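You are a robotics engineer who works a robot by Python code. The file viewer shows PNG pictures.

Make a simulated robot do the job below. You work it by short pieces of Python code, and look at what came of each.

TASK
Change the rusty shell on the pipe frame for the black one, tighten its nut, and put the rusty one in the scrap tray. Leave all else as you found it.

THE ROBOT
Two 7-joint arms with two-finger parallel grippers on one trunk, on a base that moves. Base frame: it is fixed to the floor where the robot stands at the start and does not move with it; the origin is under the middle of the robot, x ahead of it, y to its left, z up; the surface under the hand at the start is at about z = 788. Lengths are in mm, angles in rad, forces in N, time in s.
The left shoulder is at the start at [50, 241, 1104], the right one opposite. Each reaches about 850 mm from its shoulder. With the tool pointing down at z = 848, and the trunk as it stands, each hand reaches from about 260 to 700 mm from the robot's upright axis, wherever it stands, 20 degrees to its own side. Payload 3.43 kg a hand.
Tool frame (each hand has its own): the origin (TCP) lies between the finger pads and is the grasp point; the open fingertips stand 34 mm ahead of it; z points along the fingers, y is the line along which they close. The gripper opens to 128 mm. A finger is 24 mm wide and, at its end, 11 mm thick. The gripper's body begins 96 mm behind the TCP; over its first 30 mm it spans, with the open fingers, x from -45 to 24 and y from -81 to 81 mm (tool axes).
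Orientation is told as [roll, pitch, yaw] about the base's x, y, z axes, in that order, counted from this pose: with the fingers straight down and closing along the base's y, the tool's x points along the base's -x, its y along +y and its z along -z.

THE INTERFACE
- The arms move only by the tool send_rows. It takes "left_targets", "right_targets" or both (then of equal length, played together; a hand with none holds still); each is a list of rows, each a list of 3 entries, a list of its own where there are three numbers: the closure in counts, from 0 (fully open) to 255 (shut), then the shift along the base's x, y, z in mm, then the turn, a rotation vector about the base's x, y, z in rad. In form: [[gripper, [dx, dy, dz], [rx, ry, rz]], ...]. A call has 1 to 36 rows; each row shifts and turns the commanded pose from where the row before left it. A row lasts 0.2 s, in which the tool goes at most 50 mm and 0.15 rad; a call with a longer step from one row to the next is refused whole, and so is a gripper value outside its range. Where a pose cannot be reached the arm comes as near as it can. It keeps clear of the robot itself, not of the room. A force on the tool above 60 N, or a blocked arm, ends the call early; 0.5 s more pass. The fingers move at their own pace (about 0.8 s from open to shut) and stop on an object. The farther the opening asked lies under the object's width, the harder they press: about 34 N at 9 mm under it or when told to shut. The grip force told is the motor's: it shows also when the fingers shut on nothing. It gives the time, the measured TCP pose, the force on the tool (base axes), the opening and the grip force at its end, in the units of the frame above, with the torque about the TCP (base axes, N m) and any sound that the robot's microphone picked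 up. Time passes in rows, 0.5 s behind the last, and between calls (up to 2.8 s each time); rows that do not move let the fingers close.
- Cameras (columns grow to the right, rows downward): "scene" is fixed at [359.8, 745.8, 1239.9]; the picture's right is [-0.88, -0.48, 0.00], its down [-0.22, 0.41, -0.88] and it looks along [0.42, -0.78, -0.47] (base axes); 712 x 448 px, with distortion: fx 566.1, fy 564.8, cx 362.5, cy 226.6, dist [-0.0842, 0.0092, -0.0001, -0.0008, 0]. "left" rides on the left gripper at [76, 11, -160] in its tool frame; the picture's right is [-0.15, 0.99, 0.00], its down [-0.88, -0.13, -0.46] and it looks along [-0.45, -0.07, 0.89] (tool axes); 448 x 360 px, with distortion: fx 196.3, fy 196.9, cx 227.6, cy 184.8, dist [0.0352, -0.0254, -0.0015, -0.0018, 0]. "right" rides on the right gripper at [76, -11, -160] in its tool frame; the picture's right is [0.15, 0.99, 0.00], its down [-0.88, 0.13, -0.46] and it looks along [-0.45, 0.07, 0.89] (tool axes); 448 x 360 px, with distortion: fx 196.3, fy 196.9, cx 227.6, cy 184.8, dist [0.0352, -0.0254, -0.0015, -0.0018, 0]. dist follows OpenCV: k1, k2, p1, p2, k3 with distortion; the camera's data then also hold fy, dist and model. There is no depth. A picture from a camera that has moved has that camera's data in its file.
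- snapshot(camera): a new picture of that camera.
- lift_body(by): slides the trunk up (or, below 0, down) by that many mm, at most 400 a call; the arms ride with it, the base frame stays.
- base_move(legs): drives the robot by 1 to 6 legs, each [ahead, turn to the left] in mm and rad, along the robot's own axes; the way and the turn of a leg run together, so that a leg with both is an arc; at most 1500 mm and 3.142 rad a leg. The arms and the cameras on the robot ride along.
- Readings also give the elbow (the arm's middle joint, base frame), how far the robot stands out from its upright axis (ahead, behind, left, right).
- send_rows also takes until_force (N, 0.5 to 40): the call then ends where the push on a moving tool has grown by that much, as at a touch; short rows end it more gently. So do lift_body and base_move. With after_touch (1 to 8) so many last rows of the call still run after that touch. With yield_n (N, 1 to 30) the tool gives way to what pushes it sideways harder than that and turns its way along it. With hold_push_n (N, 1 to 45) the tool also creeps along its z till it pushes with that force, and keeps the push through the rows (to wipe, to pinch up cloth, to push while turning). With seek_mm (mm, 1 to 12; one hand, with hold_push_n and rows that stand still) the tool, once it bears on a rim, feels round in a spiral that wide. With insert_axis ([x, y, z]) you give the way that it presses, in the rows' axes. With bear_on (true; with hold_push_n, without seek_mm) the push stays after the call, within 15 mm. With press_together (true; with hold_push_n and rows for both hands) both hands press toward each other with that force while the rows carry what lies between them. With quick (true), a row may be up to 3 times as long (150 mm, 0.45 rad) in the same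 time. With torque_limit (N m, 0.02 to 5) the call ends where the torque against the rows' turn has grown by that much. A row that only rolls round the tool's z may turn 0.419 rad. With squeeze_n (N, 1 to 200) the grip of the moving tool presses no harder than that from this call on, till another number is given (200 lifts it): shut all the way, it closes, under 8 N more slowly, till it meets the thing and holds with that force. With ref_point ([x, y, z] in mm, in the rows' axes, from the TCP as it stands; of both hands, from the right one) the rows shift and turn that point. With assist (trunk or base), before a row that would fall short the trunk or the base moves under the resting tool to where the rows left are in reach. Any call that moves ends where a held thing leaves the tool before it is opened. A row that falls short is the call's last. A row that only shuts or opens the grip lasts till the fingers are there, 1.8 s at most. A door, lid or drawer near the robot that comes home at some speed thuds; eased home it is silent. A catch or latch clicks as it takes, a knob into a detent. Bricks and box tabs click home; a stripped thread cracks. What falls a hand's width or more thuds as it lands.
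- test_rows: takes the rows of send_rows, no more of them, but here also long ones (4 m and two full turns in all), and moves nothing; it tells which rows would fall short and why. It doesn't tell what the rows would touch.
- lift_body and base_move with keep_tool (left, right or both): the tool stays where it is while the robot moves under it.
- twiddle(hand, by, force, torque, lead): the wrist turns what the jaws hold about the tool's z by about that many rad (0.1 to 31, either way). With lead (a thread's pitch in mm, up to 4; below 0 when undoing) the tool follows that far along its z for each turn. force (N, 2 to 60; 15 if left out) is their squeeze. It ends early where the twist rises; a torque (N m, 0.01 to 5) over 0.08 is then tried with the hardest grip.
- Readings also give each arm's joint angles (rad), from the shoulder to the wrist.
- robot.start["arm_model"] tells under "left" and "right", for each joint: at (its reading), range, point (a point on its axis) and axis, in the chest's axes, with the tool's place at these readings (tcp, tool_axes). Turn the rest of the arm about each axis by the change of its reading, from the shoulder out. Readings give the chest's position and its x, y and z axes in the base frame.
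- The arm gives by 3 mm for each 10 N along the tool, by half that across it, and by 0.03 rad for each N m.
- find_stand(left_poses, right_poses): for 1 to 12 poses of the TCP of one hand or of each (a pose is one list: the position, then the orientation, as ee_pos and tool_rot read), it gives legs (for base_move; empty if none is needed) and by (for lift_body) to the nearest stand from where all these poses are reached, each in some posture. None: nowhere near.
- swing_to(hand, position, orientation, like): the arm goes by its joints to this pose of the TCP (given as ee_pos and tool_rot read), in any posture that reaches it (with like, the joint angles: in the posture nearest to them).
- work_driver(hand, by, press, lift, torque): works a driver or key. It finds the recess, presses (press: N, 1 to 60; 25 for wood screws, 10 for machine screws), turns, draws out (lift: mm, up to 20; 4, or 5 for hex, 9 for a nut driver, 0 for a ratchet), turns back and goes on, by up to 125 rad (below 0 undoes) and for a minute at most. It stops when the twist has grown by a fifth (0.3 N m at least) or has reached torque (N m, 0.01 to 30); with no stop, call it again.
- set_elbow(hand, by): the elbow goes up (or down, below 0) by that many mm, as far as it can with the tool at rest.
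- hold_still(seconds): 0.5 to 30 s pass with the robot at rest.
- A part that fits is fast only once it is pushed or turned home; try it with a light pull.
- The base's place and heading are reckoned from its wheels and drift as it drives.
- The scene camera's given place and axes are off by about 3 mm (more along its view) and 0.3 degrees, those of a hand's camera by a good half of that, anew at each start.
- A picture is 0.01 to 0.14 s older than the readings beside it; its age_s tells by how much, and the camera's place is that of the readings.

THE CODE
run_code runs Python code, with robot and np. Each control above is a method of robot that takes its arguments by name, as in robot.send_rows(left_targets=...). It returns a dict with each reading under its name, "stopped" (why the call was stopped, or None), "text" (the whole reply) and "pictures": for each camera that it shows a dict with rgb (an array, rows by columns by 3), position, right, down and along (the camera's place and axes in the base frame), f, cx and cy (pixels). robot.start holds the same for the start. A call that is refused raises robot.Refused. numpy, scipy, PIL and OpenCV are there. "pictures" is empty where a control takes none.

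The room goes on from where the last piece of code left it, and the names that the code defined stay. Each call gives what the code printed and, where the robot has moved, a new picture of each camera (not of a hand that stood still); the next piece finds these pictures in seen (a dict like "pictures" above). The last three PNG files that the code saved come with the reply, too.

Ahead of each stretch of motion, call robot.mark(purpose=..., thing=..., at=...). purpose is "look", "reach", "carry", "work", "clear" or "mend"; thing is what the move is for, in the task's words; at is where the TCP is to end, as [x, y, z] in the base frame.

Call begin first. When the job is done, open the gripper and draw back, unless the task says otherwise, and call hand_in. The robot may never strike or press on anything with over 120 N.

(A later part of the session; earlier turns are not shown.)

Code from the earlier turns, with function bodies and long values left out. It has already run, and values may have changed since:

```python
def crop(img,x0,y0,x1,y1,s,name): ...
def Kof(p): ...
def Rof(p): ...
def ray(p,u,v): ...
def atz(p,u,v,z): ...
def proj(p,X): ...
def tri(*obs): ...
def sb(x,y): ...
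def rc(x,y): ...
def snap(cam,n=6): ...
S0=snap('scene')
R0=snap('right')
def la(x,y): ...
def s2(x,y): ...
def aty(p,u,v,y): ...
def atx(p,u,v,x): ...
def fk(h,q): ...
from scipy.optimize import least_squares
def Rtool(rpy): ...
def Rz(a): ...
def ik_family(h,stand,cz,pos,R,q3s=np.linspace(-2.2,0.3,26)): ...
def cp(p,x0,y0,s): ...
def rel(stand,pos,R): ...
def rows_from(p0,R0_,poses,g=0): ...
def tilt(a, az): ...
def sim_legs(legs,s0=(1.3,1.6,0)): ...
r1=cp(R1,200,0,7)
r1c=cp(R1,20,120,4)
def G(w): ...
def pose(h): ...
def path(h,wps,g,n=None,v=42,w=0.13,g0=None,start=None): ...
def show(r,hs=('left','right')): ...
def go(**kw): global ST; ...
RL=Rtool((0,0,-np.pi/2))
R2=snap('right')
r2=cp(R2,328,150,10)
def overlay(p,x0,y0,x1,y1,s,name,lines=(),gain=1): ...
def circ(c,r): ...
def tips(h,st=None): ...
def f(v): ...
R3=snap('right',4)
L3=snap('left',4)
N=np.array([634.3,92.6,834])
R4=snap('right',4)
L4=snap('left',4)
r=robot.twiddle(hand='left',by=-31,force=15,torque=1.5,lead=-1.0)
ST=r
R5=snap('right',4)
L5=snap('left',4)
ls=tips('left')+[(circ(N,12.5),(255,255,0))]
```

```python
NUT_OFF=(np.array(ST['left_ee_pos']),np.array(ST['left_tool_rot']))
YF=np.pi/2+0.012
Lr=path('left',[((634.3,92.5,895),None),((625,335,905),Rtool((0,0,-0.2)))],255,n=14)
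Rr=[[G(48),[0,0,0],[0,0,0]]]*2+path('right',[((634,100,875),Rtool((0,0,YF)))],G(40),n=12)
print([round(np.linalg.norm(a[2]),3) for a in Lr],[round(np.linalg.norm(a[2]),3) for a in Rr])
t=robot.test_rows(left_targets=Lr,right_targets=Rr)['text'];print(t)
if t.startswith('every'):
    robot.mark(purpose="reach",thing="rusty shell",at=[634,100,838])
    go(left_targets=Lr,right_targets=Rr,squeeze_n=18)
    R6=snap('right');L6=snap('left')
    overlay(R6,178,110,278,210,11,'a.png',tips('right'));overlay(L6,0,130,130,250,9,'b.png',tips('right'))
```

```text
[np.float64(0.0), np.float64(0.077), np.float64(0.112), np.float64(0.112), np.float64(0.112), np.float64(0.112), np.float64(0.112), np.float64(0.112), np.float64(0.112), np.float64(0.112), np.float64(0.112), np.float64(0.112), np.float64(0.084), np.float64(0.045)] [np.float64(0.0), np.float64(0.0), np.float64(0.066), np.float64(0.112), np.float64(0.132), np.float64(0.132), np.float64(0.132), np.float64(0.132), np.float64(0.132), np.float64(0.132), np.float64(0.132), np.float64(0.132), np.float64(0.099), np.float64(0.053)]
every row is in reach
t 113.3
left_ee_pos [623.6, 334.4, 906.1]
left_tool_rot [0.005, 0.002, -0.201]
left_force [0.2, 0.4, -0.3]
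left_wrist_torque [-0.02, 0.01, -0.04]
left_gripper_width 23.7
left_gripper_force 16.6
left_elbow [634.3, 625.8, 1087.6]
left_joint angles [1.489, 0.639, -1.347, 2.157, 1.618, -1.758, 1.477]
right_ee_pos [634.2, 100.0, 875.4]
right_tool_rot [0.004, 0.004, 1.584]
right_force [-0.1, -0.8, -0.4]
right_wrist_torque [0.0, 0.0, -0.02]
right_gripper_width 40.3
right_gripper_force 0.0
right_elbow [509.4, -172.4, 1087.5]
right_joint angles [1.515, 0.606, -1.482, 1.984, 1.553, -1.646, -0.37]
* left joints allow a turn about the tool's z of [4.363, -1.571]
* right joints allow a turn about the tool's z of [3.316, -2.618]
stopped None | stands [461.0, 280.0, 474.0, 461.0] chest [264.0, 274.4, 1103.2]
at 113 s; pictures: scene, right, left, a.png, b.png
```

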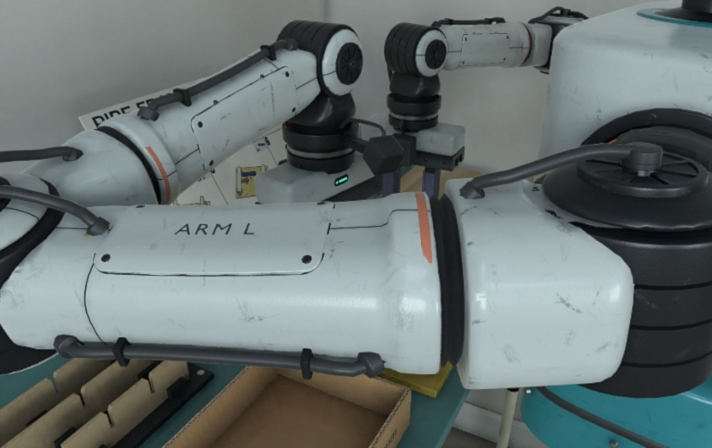

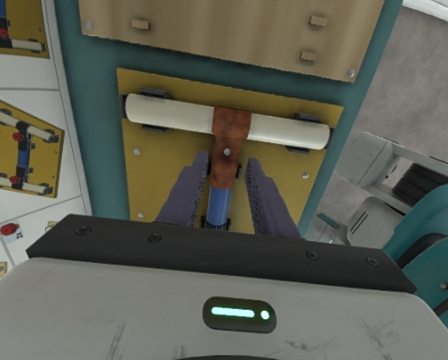

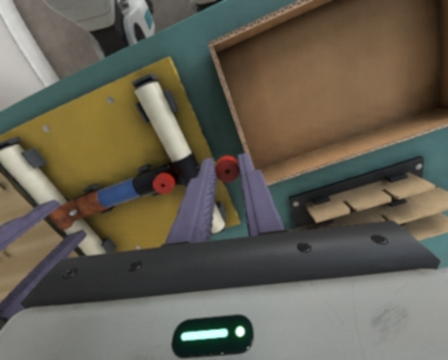

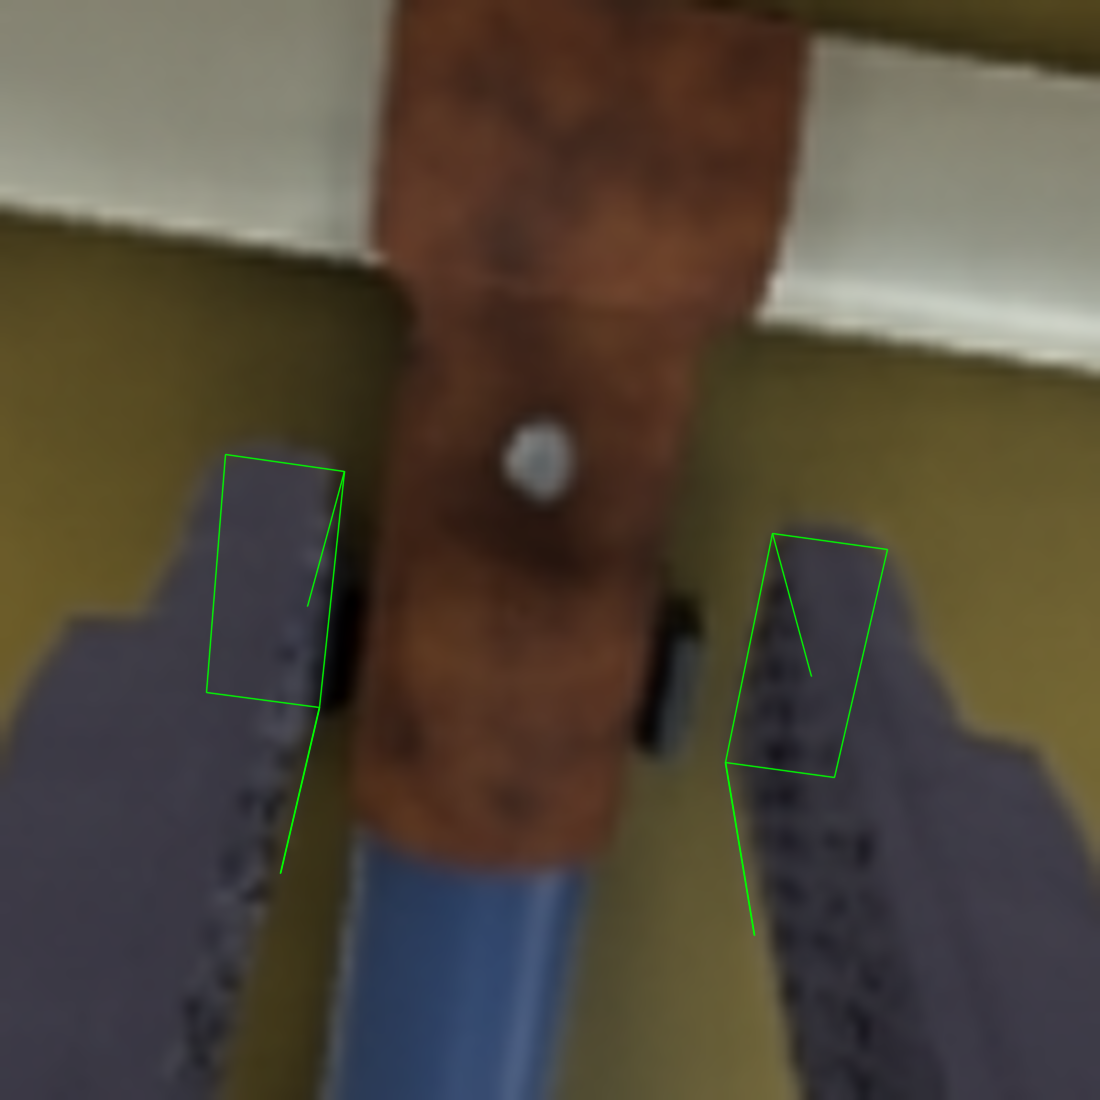

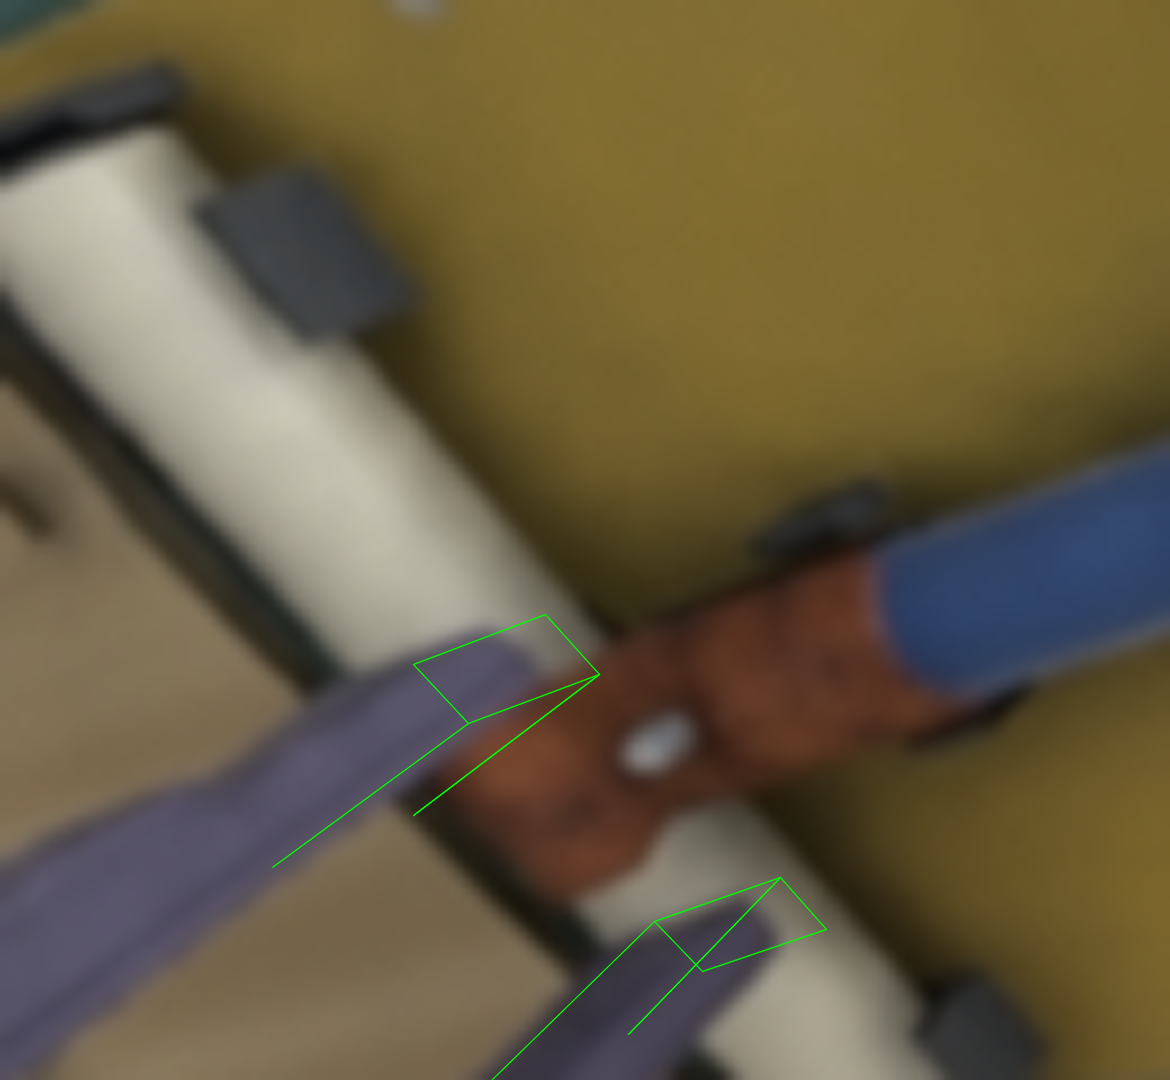

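```python
r6=cp(R6,178,110,11);l6=cp(L6,0,130,9);r5=cp(R5,328,150,8)
print('stud top',tri(r6(540,468),r5(412,316)),tri(r6(540,468),l6(647+50,752-18)))
print([atz(*r6(540,468),z) for z in (812,816,820)])
print('hook corner',tri(r6(812,30),r2(308,168)),tri((R6,214,107),r2(146,397),r1(165,208)))
print('sleeve corner',tri(r6(351,812),r1(590,178)),tri(r6(617,838),r2(770,365)))
for z in (806,810): print(z,[atz(*r6(*q),z) for q in [(412,320),(351,800),(706,355),(617,830)]])
print('cradle',[atz(*r6(*q),799) for q in [(695,635),(677,755)]])
obs=[(r2(375,0),1),(r2(0,540),1),(r2(660,0),-1),(r2(140,700),-1),(r6(0,208),-1),(r6(1100,375),-1),(r6(1100,76),1),(r1(172,300),1),(r1(302,300),-1),(r1(181,660),1),(r1(298,660),-1)]
s=least_squares(f,[63,810,0,14]);print(s.x,s.fun)
overlay(R6,105,60,345,235,5,'a.png',tips('right'),gain=1.5)
overlay(S0,320,280,400,350,14,'b.png',gain=1.8)
overlay(R2,190,25,260,125,11,'c.png',gain=2.2)
```

```text
stud top (array([634.72,  93.97, 812.75]), [0.4, 0.4]) (array([635.32,  92.28, 817.57]), [0.0, 0.0])
[array([635.09,  94.03, 812.  ]), array([635.29,  92.78, 816.  ]), array([635.49,  91.54, 820.  ])]
hook corner (array([615.02,  47.27, 806.9 ]), [0.1, 0.1]) (array([654.01,  47.92, 808.23]), [2.1, 1.1, 2.5])
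sleeve corner (array([649.59, 137.11, 814.31]), [0.7, 0.7]) (array([618.44, 142.11, 799.58]), [0.7, 0.7])
806 [array([650.68,  82.15, 806.  ]), array([650.45, 139.24, 806.  ]), array([619.23,  80.84, 806.  ]), array([618.79, 138.2 , 806.  ])]
810 [array([650.6 ,  81.14, 810.  ]), array([650.37, 137.24, 810.  ]), array([619.7 ,  79.86, 810.  ]), array([619.27, 136.21, 810.  ])]
cradle [array([613.35, 115.07, 799.  ]), array([612.56, 130.59, 799.  ])]
[ 62.96 802.36   0.01  14.63] [-0.07  0.36  0.18 -0.61  0.31  0.05  0.23 -0.62 -0.32  0.08  0.36]
at 113 s; pictures: a.png, b.png, c.png
```

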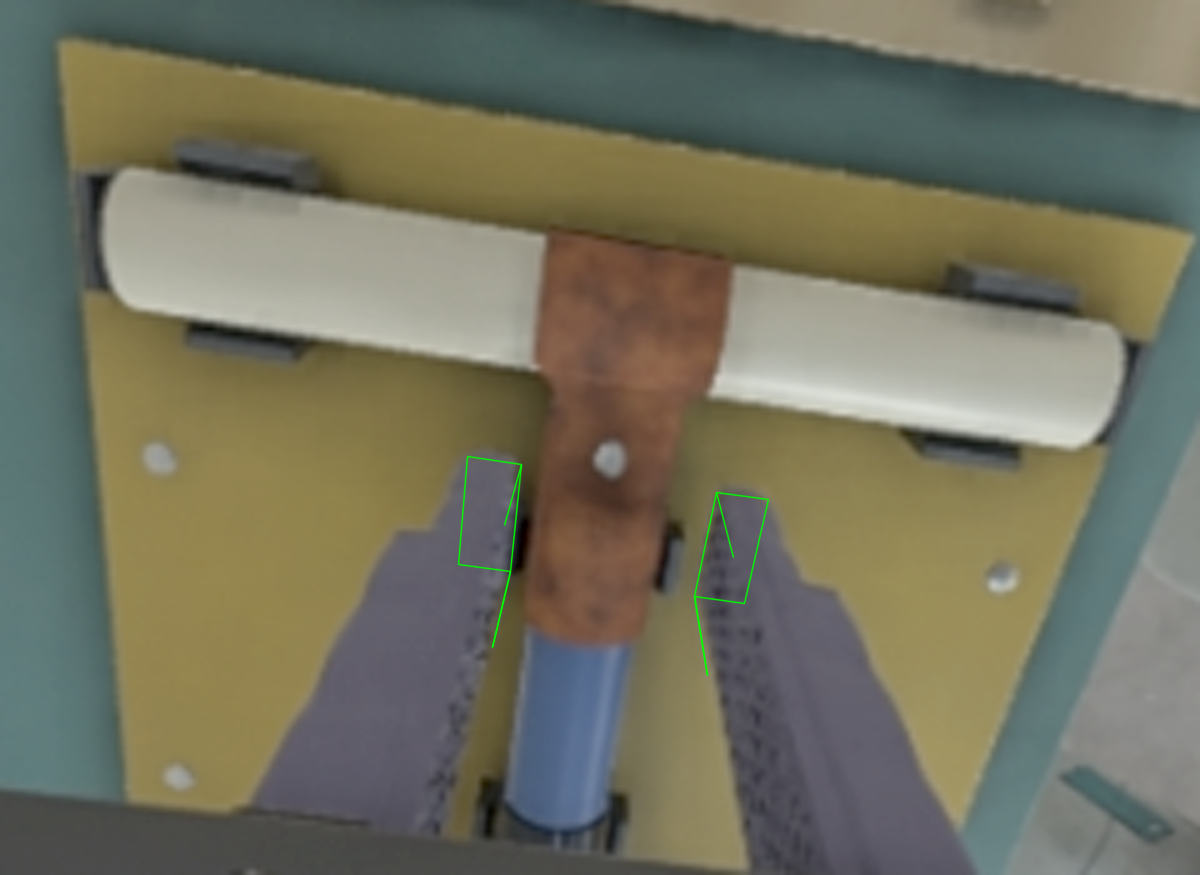

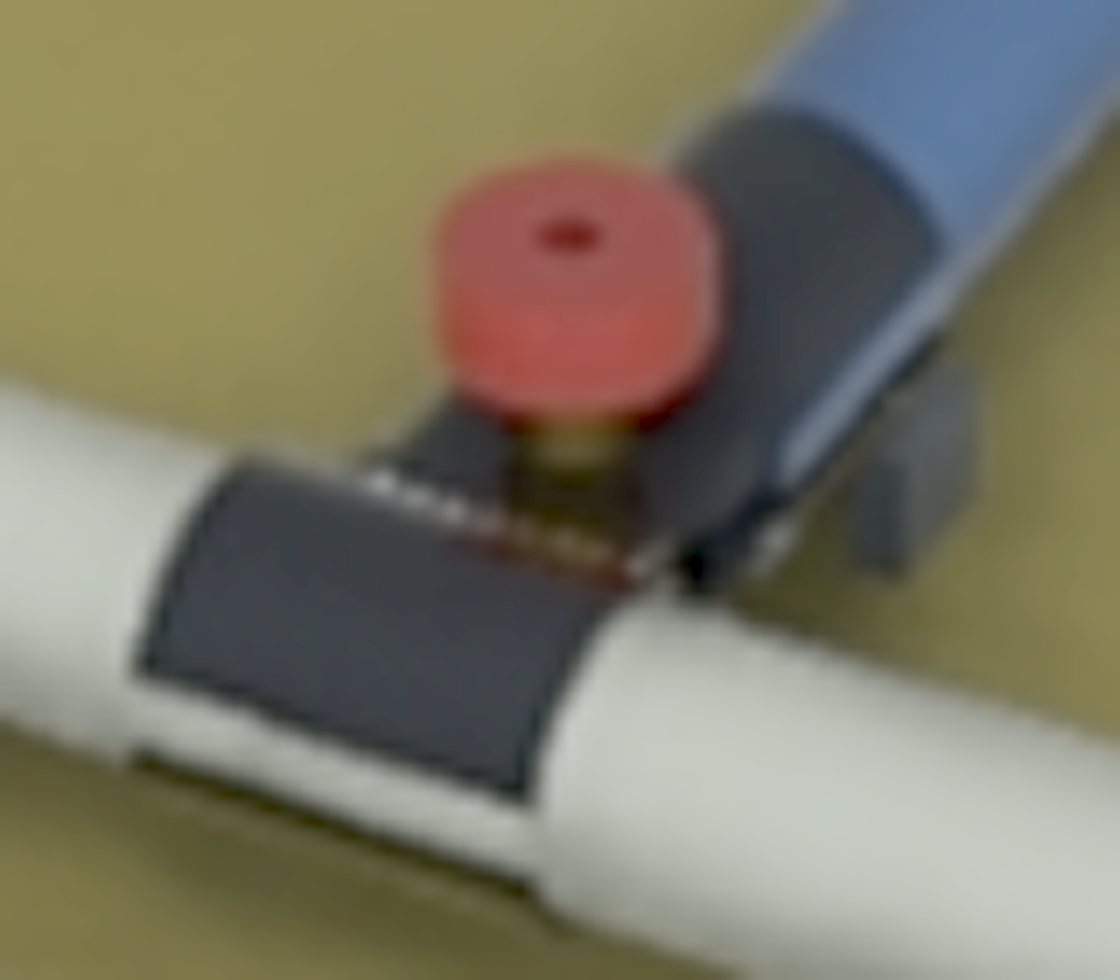

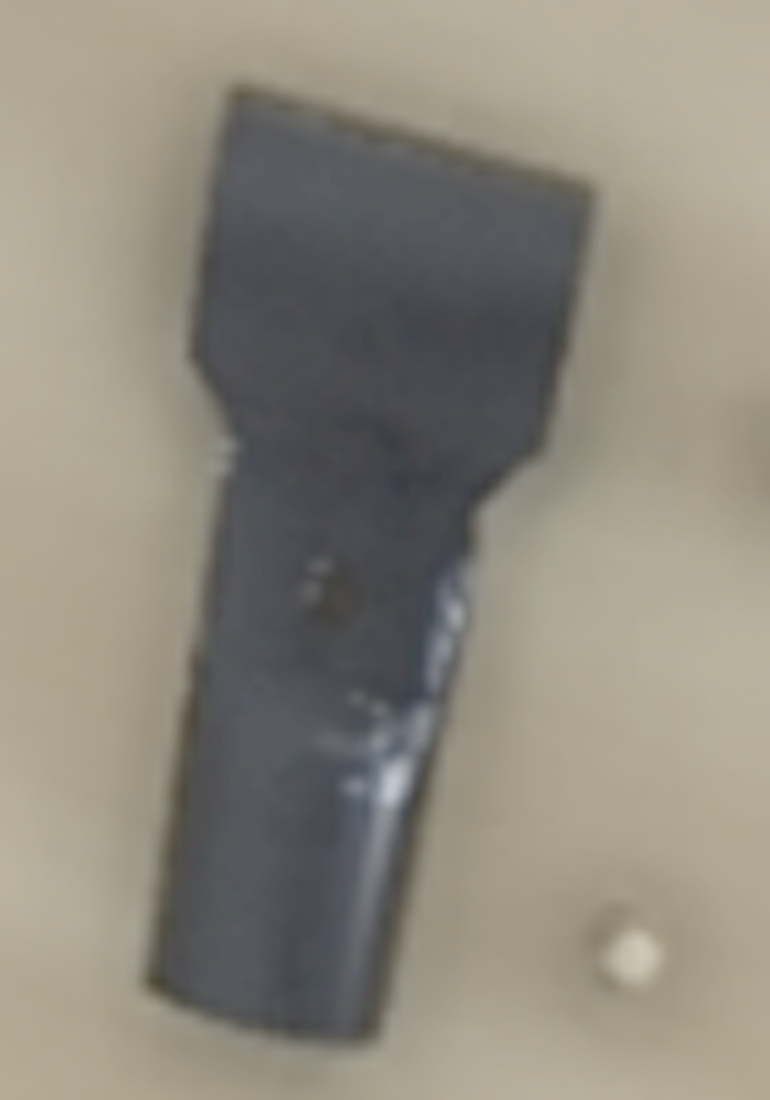

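```python
sl=cp(S0,320,280,14)
T=aty(*sl(568,236),240.9);print('top',T)
print('hook tip',aty(*sl(332,735),T[1]+44.5)-T,'lower',aty(*sl(330,812),T[1]+43.5)-T)
print('sleeve edge',atx(*sl(942,243),T[0]-15+.5)-T,atx(*sl(790,437),T[0]-15)-T,'lower',atx(*sl(940,325),T[0]-14+.5)-T,atx(*sl(800,480),T[0]-14)-T)
print('sleeve top',aty(*sl(795,107),T[1]-46)-T)
print('cradle',atx(*sl(900,578),T[0]-22)-T,atx(*sl(903,468),T[0]-22)-T)
r6a=cp(R6,105,60,5)
print('screws',tri(r6a(160,458),r2(126,864),r1(449,675)),tri(r6a(178,776),r2(567,992),r1(841,664)))
print('corner',tri(r6a(58,38),r1(105,755)))
print('board screws',tri((R6,88,26),r1c(715,4)),tri((R6,351.5,73),(R2,364.5,76.5)))
```

```text
top [636.38 240.9  835.49]
hook tip [ -1.3   44.5  -24.02] lower [ -0.34  43.5  -33.51]
sleeve edge [-14.5  -46.29 -24.57] [-15.   -14.31 -26.  ] lower [-13.5  -48.41 -35.67] [-14.   -18.46 -33.92]
sleeve top [  0.94 -46.   -14.03]
cradle [-22.   -23.37 -45.54] [-22.   -23.46 -33.01]
screws (array([745.52, 118.08, 789.08]), [1.9, 1.1, 1.7]) (array([745.12, 219.02, 787.57]), [2.2, 1.1, 1.7])
corner (array([760.89,  28.88, 795.36]), [0.4, 0.4])
board screws (array([782.72,  -1.85, 798.91]), [0.1, 0.1]) (array([513.74,  -6.84, 789.01]), [0.2, 0.2])
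at 113 s; pictures: none, as the robot has not moved
```

```python
robot.mark(purpose="reach",thing="rusty shell",at=[634.8,100,839])
RF=Rtool((0,0,YF))
rows=path('right',[((634.8,100,839.2),None)],G(40),n=4)+[[255,[0,0,0],[0,0,0]]]
go(right_targets=rows,squeeze_n=18)
GRIP_OLD=ST
R7=snap('right');L7=snap('left')
overlay(R7,178,110,278,210,10,'a.png',tips('right'),1.3);overlay(L7,0,130,130,250,8,'b.png',(),1.3)
```

```text
t 115.6
right_ee_pos [633.7, 101.1, 838.7]
right_tool_rot [-0.002, 0.0, 1.582]
right_force [1.6, -0.4, 0.4]
right_wrist_torque [0.0, -0.11, -0.01]
right_gripper_width 30.7
right_gripper_force 17.1
right_elbow [508.0, -173.9, 1070.0]
right_joint angles [1.447, 0.607, -1.525, 1.984, 1.466, -1.59, -0.37]
* right joints allow a turn about the tool's z of [3.316, -2.618]
stopped None | stands [461.0, 280.0, 474.0, 460.0] chest [264.3, 274.6, 1103.2]
at 116 s; pictures: scene, right, a.png, b.png
```

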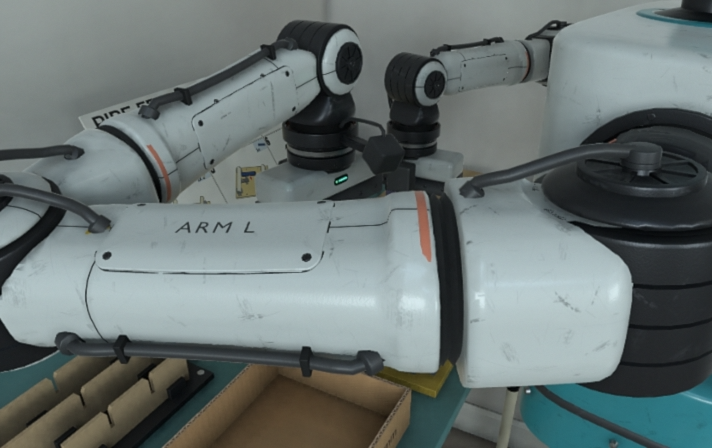

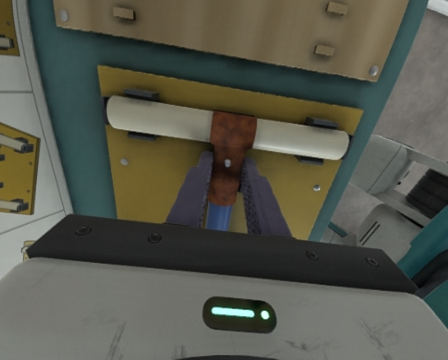

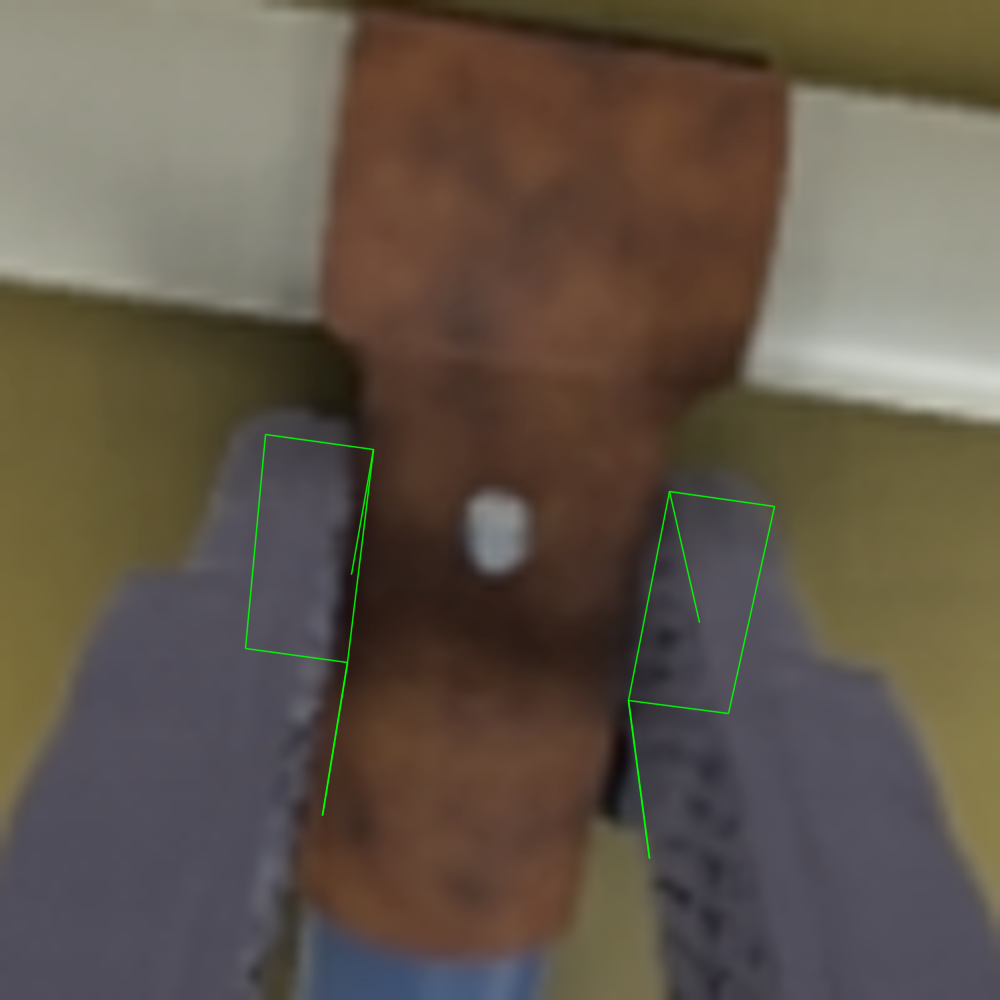

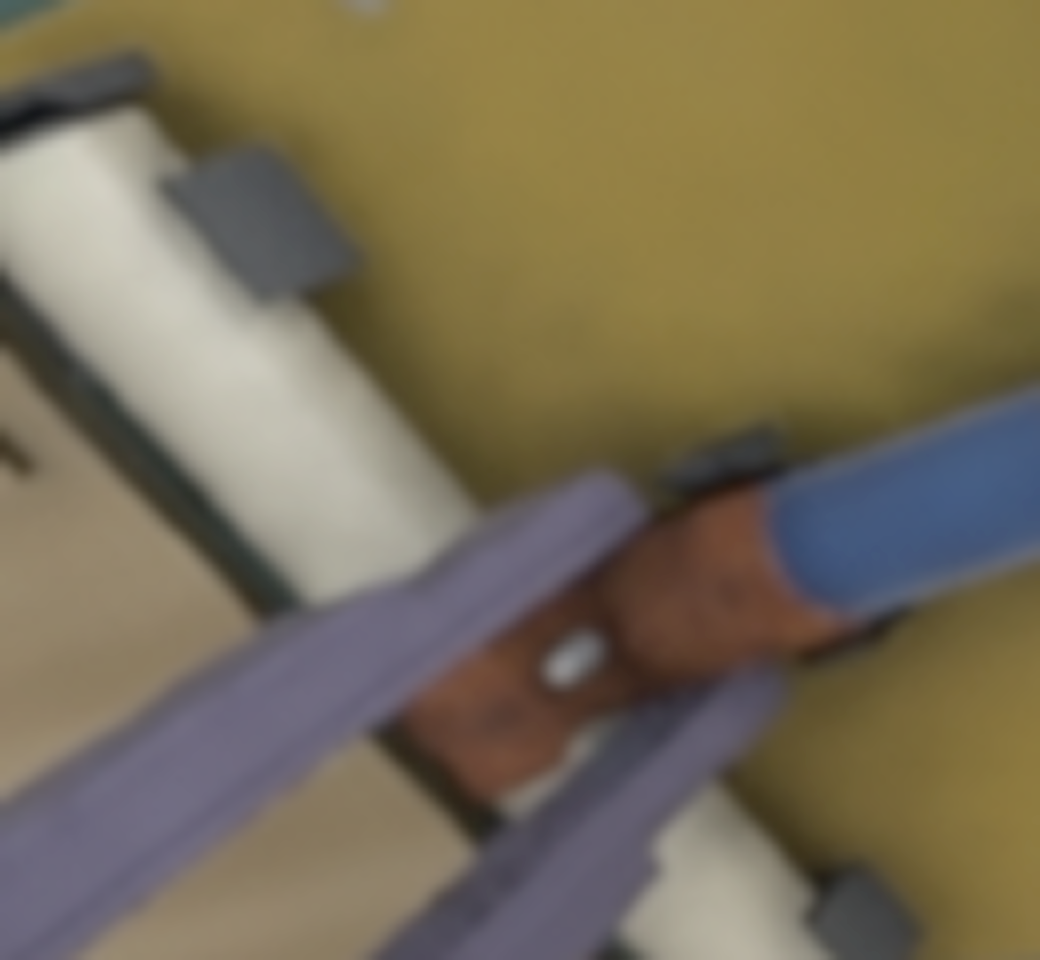

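```python
robot.mark(purpose="carry",thing="rusty shell",at=[890,-215,820])
go(right_targets=[[255,[0,0,5],[0,0,0]]]*5,until_force=10)
R8=snap('right');L8=snap('left')
overlay(R8,178,110,278,210,10,'a.png',tips('right'),1.3);overlay(L8,0,130,130,250,8,'b.png',(),1.3)
def camtool(p,st,h):
    R=Rtool(st[h+'_tool_rot']); return R.T@(p['position']-np.array(st[h+'_ee_pos'])), (R.T@p['along']).round(4).tolist()
print(camtool(R8,ST,'right'),camtool(R7,GRIP_OLD,'right'),camtool(R0,robot.start,'right'))
print(R8['position'],ST['pictures']['right']['position'],R7['position'],GRIP_OLD['pictures']['right']['position'])
print(robot.snapshot(camera='right')['text'])
```

```text
t 117.0
right_ee_pos [632.9, 100.0, 862.8]
right_tool_rot [0.001, 0.002, 1.582]
right_force [-0.4, -0.4, -1.7]
right_wrist_torque [0.02, -0.01, 0.0]
right_gripper_width 30.7
right_gripper_force 16.7
right_elbow [511.7, -174.9, 1080.2]
right_joint angles [1.485, 0.607, -1.489, 1.988, 1.52, -1.632, -0.367]
* right joints allow a turn about the tool's z of [3.316, -2.618]
stopped None | stands [461.0, 280.0, 474.0, 461.0] chest [264.1, 274.6, 1103.2]
(array([  75.95,  -10.79, -158.86]), [-0.4496, 0.0667, 0.8908]) (array([  76.83,  -11.86, -158.58]), [-0.4495, 0.0666, 0.8909]) (array([  76.79,  -10.88, -159.7 ]), [-0.4508, 0.0658, 0.8902])
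Traceback (most recent call last):
  File "code23", line 9, in <module>
    print(R8['position'],ST['pictures']['right']['position'],R7['position'],GRIP_OLD['pictures']['right']['position'])
                         ~~~~~~~~~~~~~~^^^^^^^^^
KeyError: 'right'
at 117 s; pictures: scene, right, a.png, b.png
```

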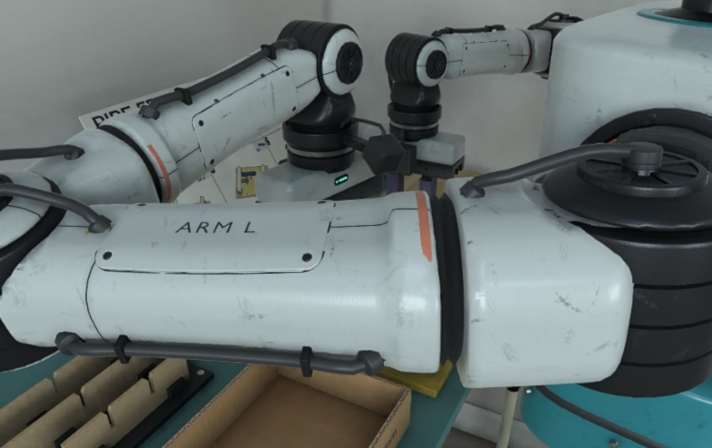

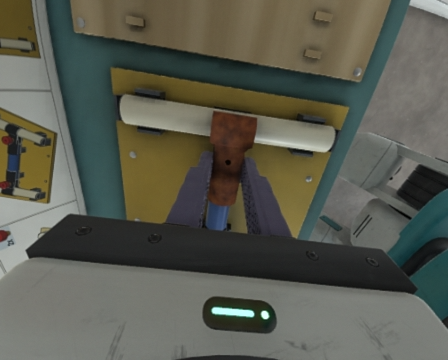

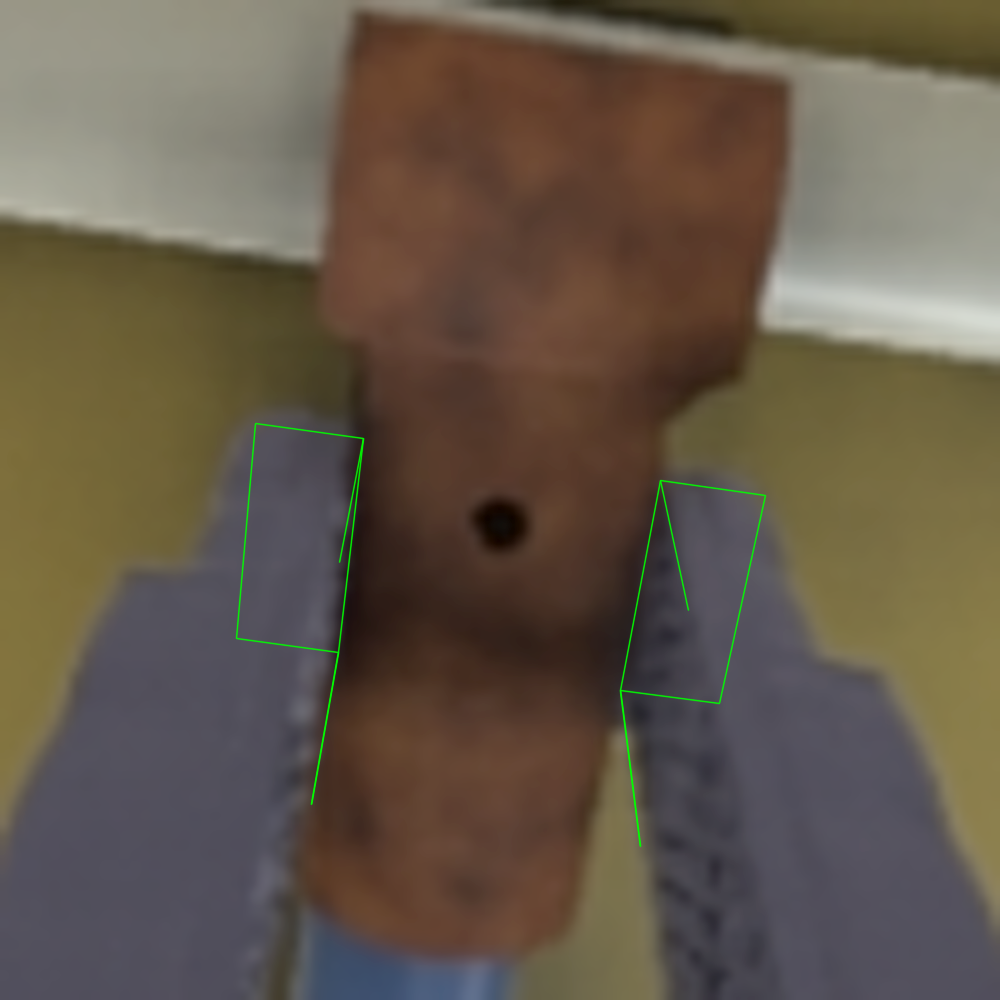

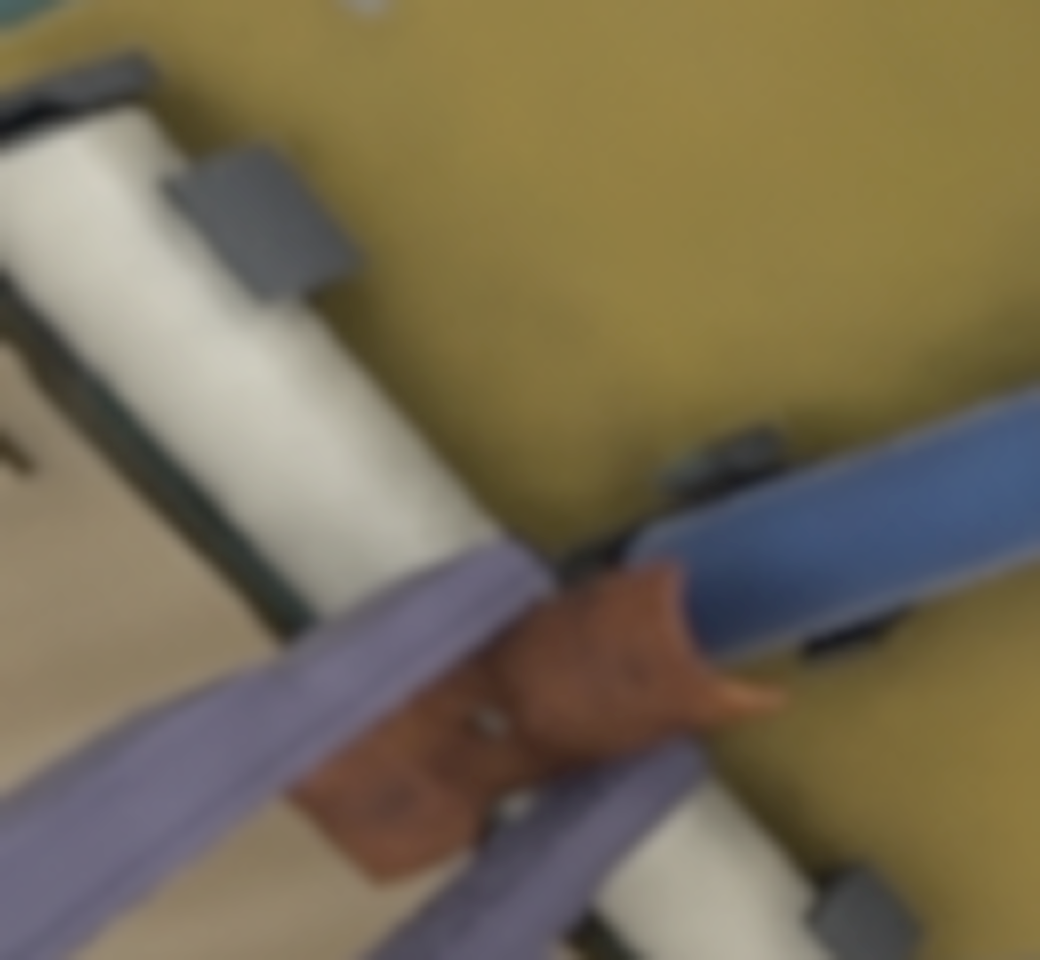

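```python
RT=tilt(0.31,-0.38)@Rtool((0,0,1.25))
rows=path('right',[((650,50,888),RF),((765,-135,895),tilt(0.15,-0.38)@Rtool((0,0,1.4))),((885,-213,880),RT)],255)
t=robot.test_rows(right_targets=rows+[[255,[0,0,-62],[0,0,0]]])['text'];print(t,len(rows))
if t.startswith('every'):
    robot.mark(purpose="carry",thing="rusty shell",at=[885,-213,823])
    go(right_targets=rows)
    R9=snap('right',3)
    box=lambda z:np.array([[838,-304,z],[838,-136,z],[960,-136,z],[960,-304,z],[838,-304,z]])
    overlay(R9,60,20,400,260,3,'a.png',[(box(823),(0,255,0)),(circ((894,-217,780),8),(255,255,0))],1.3)
```

```text
every row is in reach 12
t 120.1
right_ee_pos [885.7, -213.5, 884.1]
right_tool_rot [-0.305, 0.023, 1.252]
right_force [0.0, 0.5, -0.8]
right_wrist_torque [0.0, -0.01, 0.01]
right_gripper_width 30.7
right_gripper_force 16.6
right_elbow [520.1, -163.1, 1094.3]
right_joint angles [1.525, 0.562, -1.415, 0.716, 1.335, -1.34, -1.264]
* right joints allow a turn about the tool's z of [4.189, -1.745]
stopped None | stands [729.0, 280.0, 474.0, 470.0] chest [264.2, 274.6, 1102.7]
at 120 s; pictures: scene, right, a.png
```

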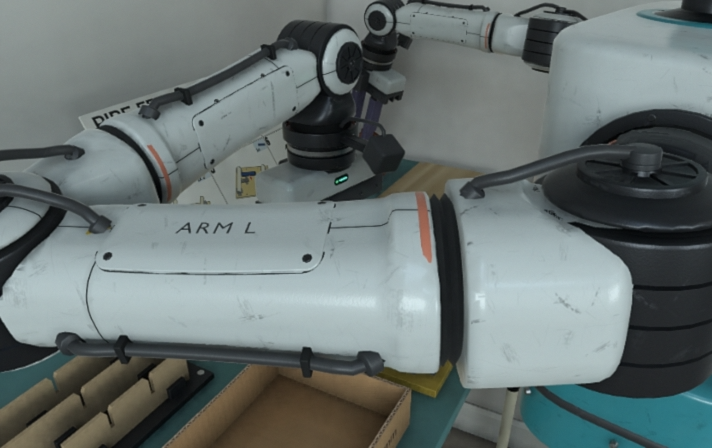

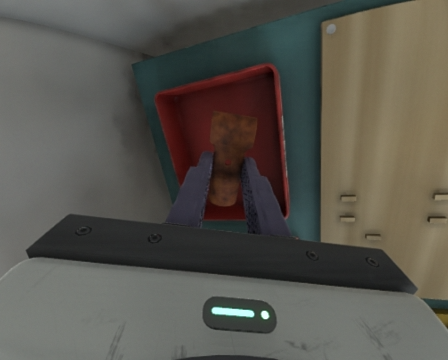

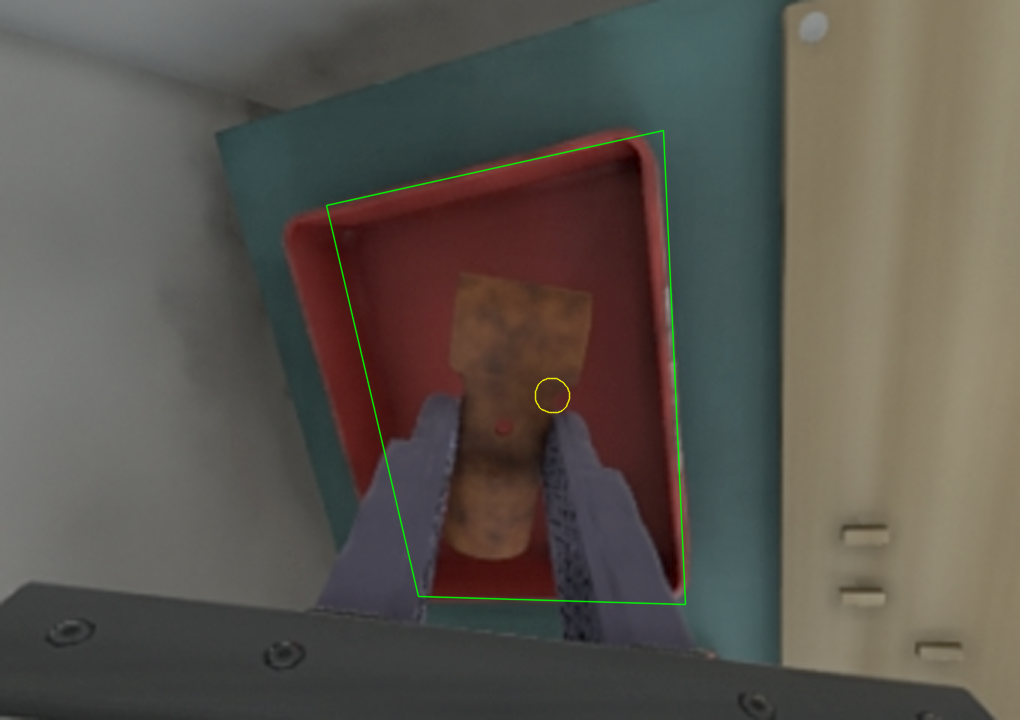

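```python
p,_=pose('right')
rows=path('right',[(p+[10,0,-50],None)],255,n=4)
t=robot.test_rows(right_targets=rows+[[255,[0,0,-14],[0,0,0]]])['text'];print(t)
if t.startswith('every'):
    robot.mark(purpose="carry",thing="rusty shell",at=[895,-213,822])
    go(right_targets=rows)
    go(right_targets=[[255,[0,0,-4],[0,0,0]]]*3,until_force=4)
    if np.linalg.norm(ST['right_force'])<15:
        robot.mark(purpose="clear",thing="rusty shell",at=[880,-207,885])
        go(right_targets=[[G(40),[0,0,0],[0,0,0]]])
        R9=snap('right',3);overlay(R9,100,20,360,260,4,'a.png',[],1.5)
```

```text
every row is in reach
t 121.3
right_ee_pos [895.5, -212.4, 833.3]
right_tool_rot [-0.31, 0.015, 1.253]
right_force [-0.5, 0.6, -0.5]
right_wrist_torque [0.02, 0.0, 0.0]
right_gripper_width 30.7
right_gripper_force 16.6
right_elbow [530.5, -144.2, 1069.5]
right_joint angles [1.442, 0.49, -1.396, 0.579, 1.325, -1.241, -1.318]
* right joints allow a turn about the tool's z of [4.363, -1.571]
stopped None | stands [739.0, 280.0, 474.0, 468.0] chest [264.2, 274.6, 1102.7]
t 122.6
right_ee_pos [895.6, -213.3, 824.0]
right_tool_rot [-0.31, 0.015, 1.253]
right_force [0.4, 0.6, 0.5]
right_wrist_torque [-0.03, 0.02, 0.01]
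right_gripper_width 30.7
right_gripper_force 16.0
right_elbow [530.7, -143.2, 1066.4]
right_joint angles [1.428, 0.487, -1.393, 0.572, 1.319, -1.229, -1.319]
* right joints allow a turn about the tool's z of [4.363, -1.571]
* stopped in row 3 (right hand) the force on the tool changed by as much as was asked; the commanded pose now lies on the row's line, as far along as the tool got
stopped stopped in row 3 (right hand): the force on the tool changed by as much as was asked; the commanded pose now lies on the row's line, as far along as the tool got | stands [738.0, 280.0, 474.0, 468.0] chest [264.0, 274.6, 1102.6]
t 123.4
right_ee_pos [894.4, -212.8, 826.5]
right_tool_rot [-0.309, 0.011, 1.252]
right_force [0.8, -0.6, 3.2]
right_wrist_torque [0.01, 0.02, -0.03]
right_gripper_width 40.5
right_gripper_force 0.0
right_elbow [529.0, -142.4, 1068.2]
right_joint angles [1.429, 0.487, -1.391, 0.572, 1.321, -1.23, -1.321]
* left_mean force [0.05, -0.3, -0.05]
* right_mean force [0.36, 0.07, 1.48]
* right joints allow a turn about the tool's z of [4.363, -1.571]
stopped None | stands [743.0, 280.0, 474.0, 468.0] chest [263.9, 274.7, 1102.7]
at 123 s; pictures: scene, right, a.png
```

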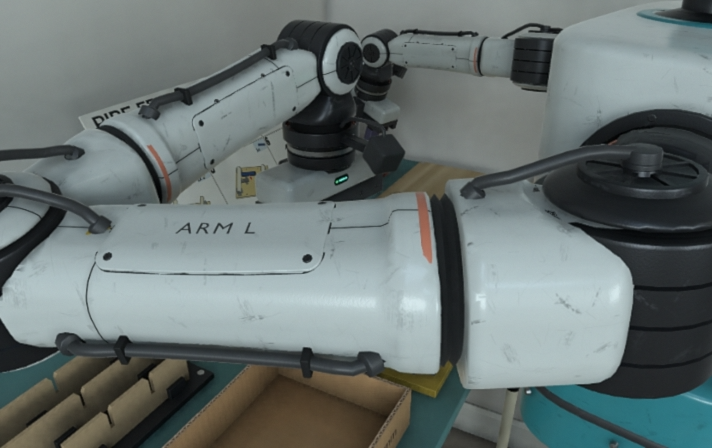

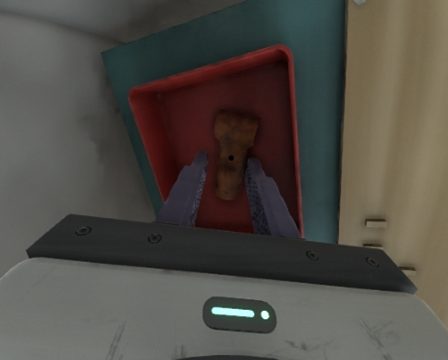

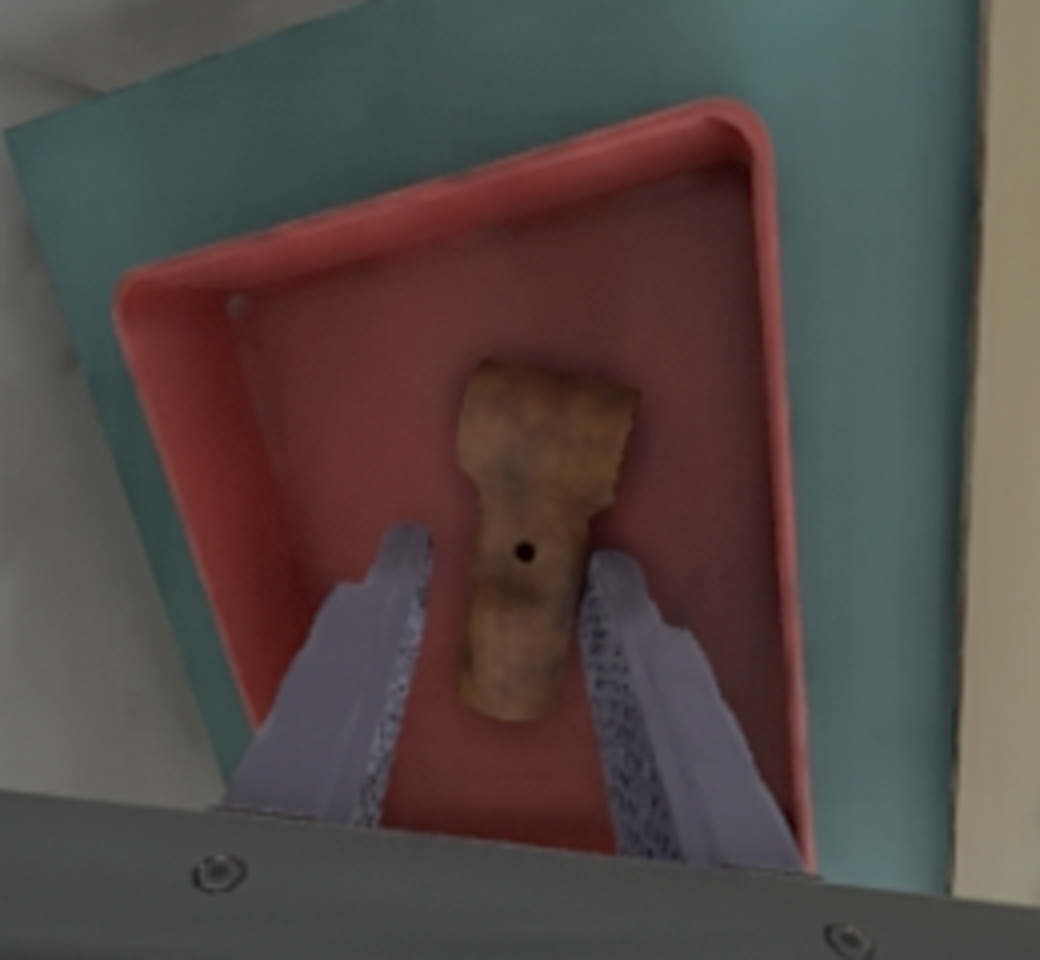

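```python
RB=Rtool((0,0,0.128))
F=ik_family('right',(264,274.6,-0.161),1103,(586,-176.7,850),RB,np.linspace(-1.8,0,10));E=np.array([e for q,e in F]);print(E[np.argmin(E[:,1])])
rows=path('right',[((886,-210,878),None),((820,-203,893),tilt(0.24,-0.38)@Rtool((0,0,1.0))),((586,-176.7,855),RB)],G(40))
t=robot.test_rows(right_targets=rows)['text'];print(t,len(rows))
if t.startswith('every') and E[:,1].min()>-305:
    robot.mark(purpose="reach",thing="black shell",at=[586,-176.7,820])
    go(right_targets=rows)
    R10=snap('right');overlay(R10,178,95,278,205,10,'a.png',tips('right'),2)
```

```text
[ 304.19 -280.63 1100.56]
every row is in reach 12
t 126.4
right_ee_pos [587.8, -176.8, 852.5]
right_tool_rot [0.001, 0.006, 0.125]
right_force [-0.9, 0.1, -0.6]
right_wrist_torque [-0.01, 0.04, -0.01]
right_gripper_width 40.7
right_gripper_force 0.2
right_elbow [307.0, -280.8, 1087.8]
right_joint angles [1.3, 1.363, -1.316, 1.948, 1.52, -1.585, 0.29]
* right joints allow a turn about the tool's z of [2.618, -3.142]
stopped None | stands [441.0, 280.0, 474.0, 604.0] chest [264.1, 274.5, 1103.2]
at 126 s; pictures: scene, right, a.png
```

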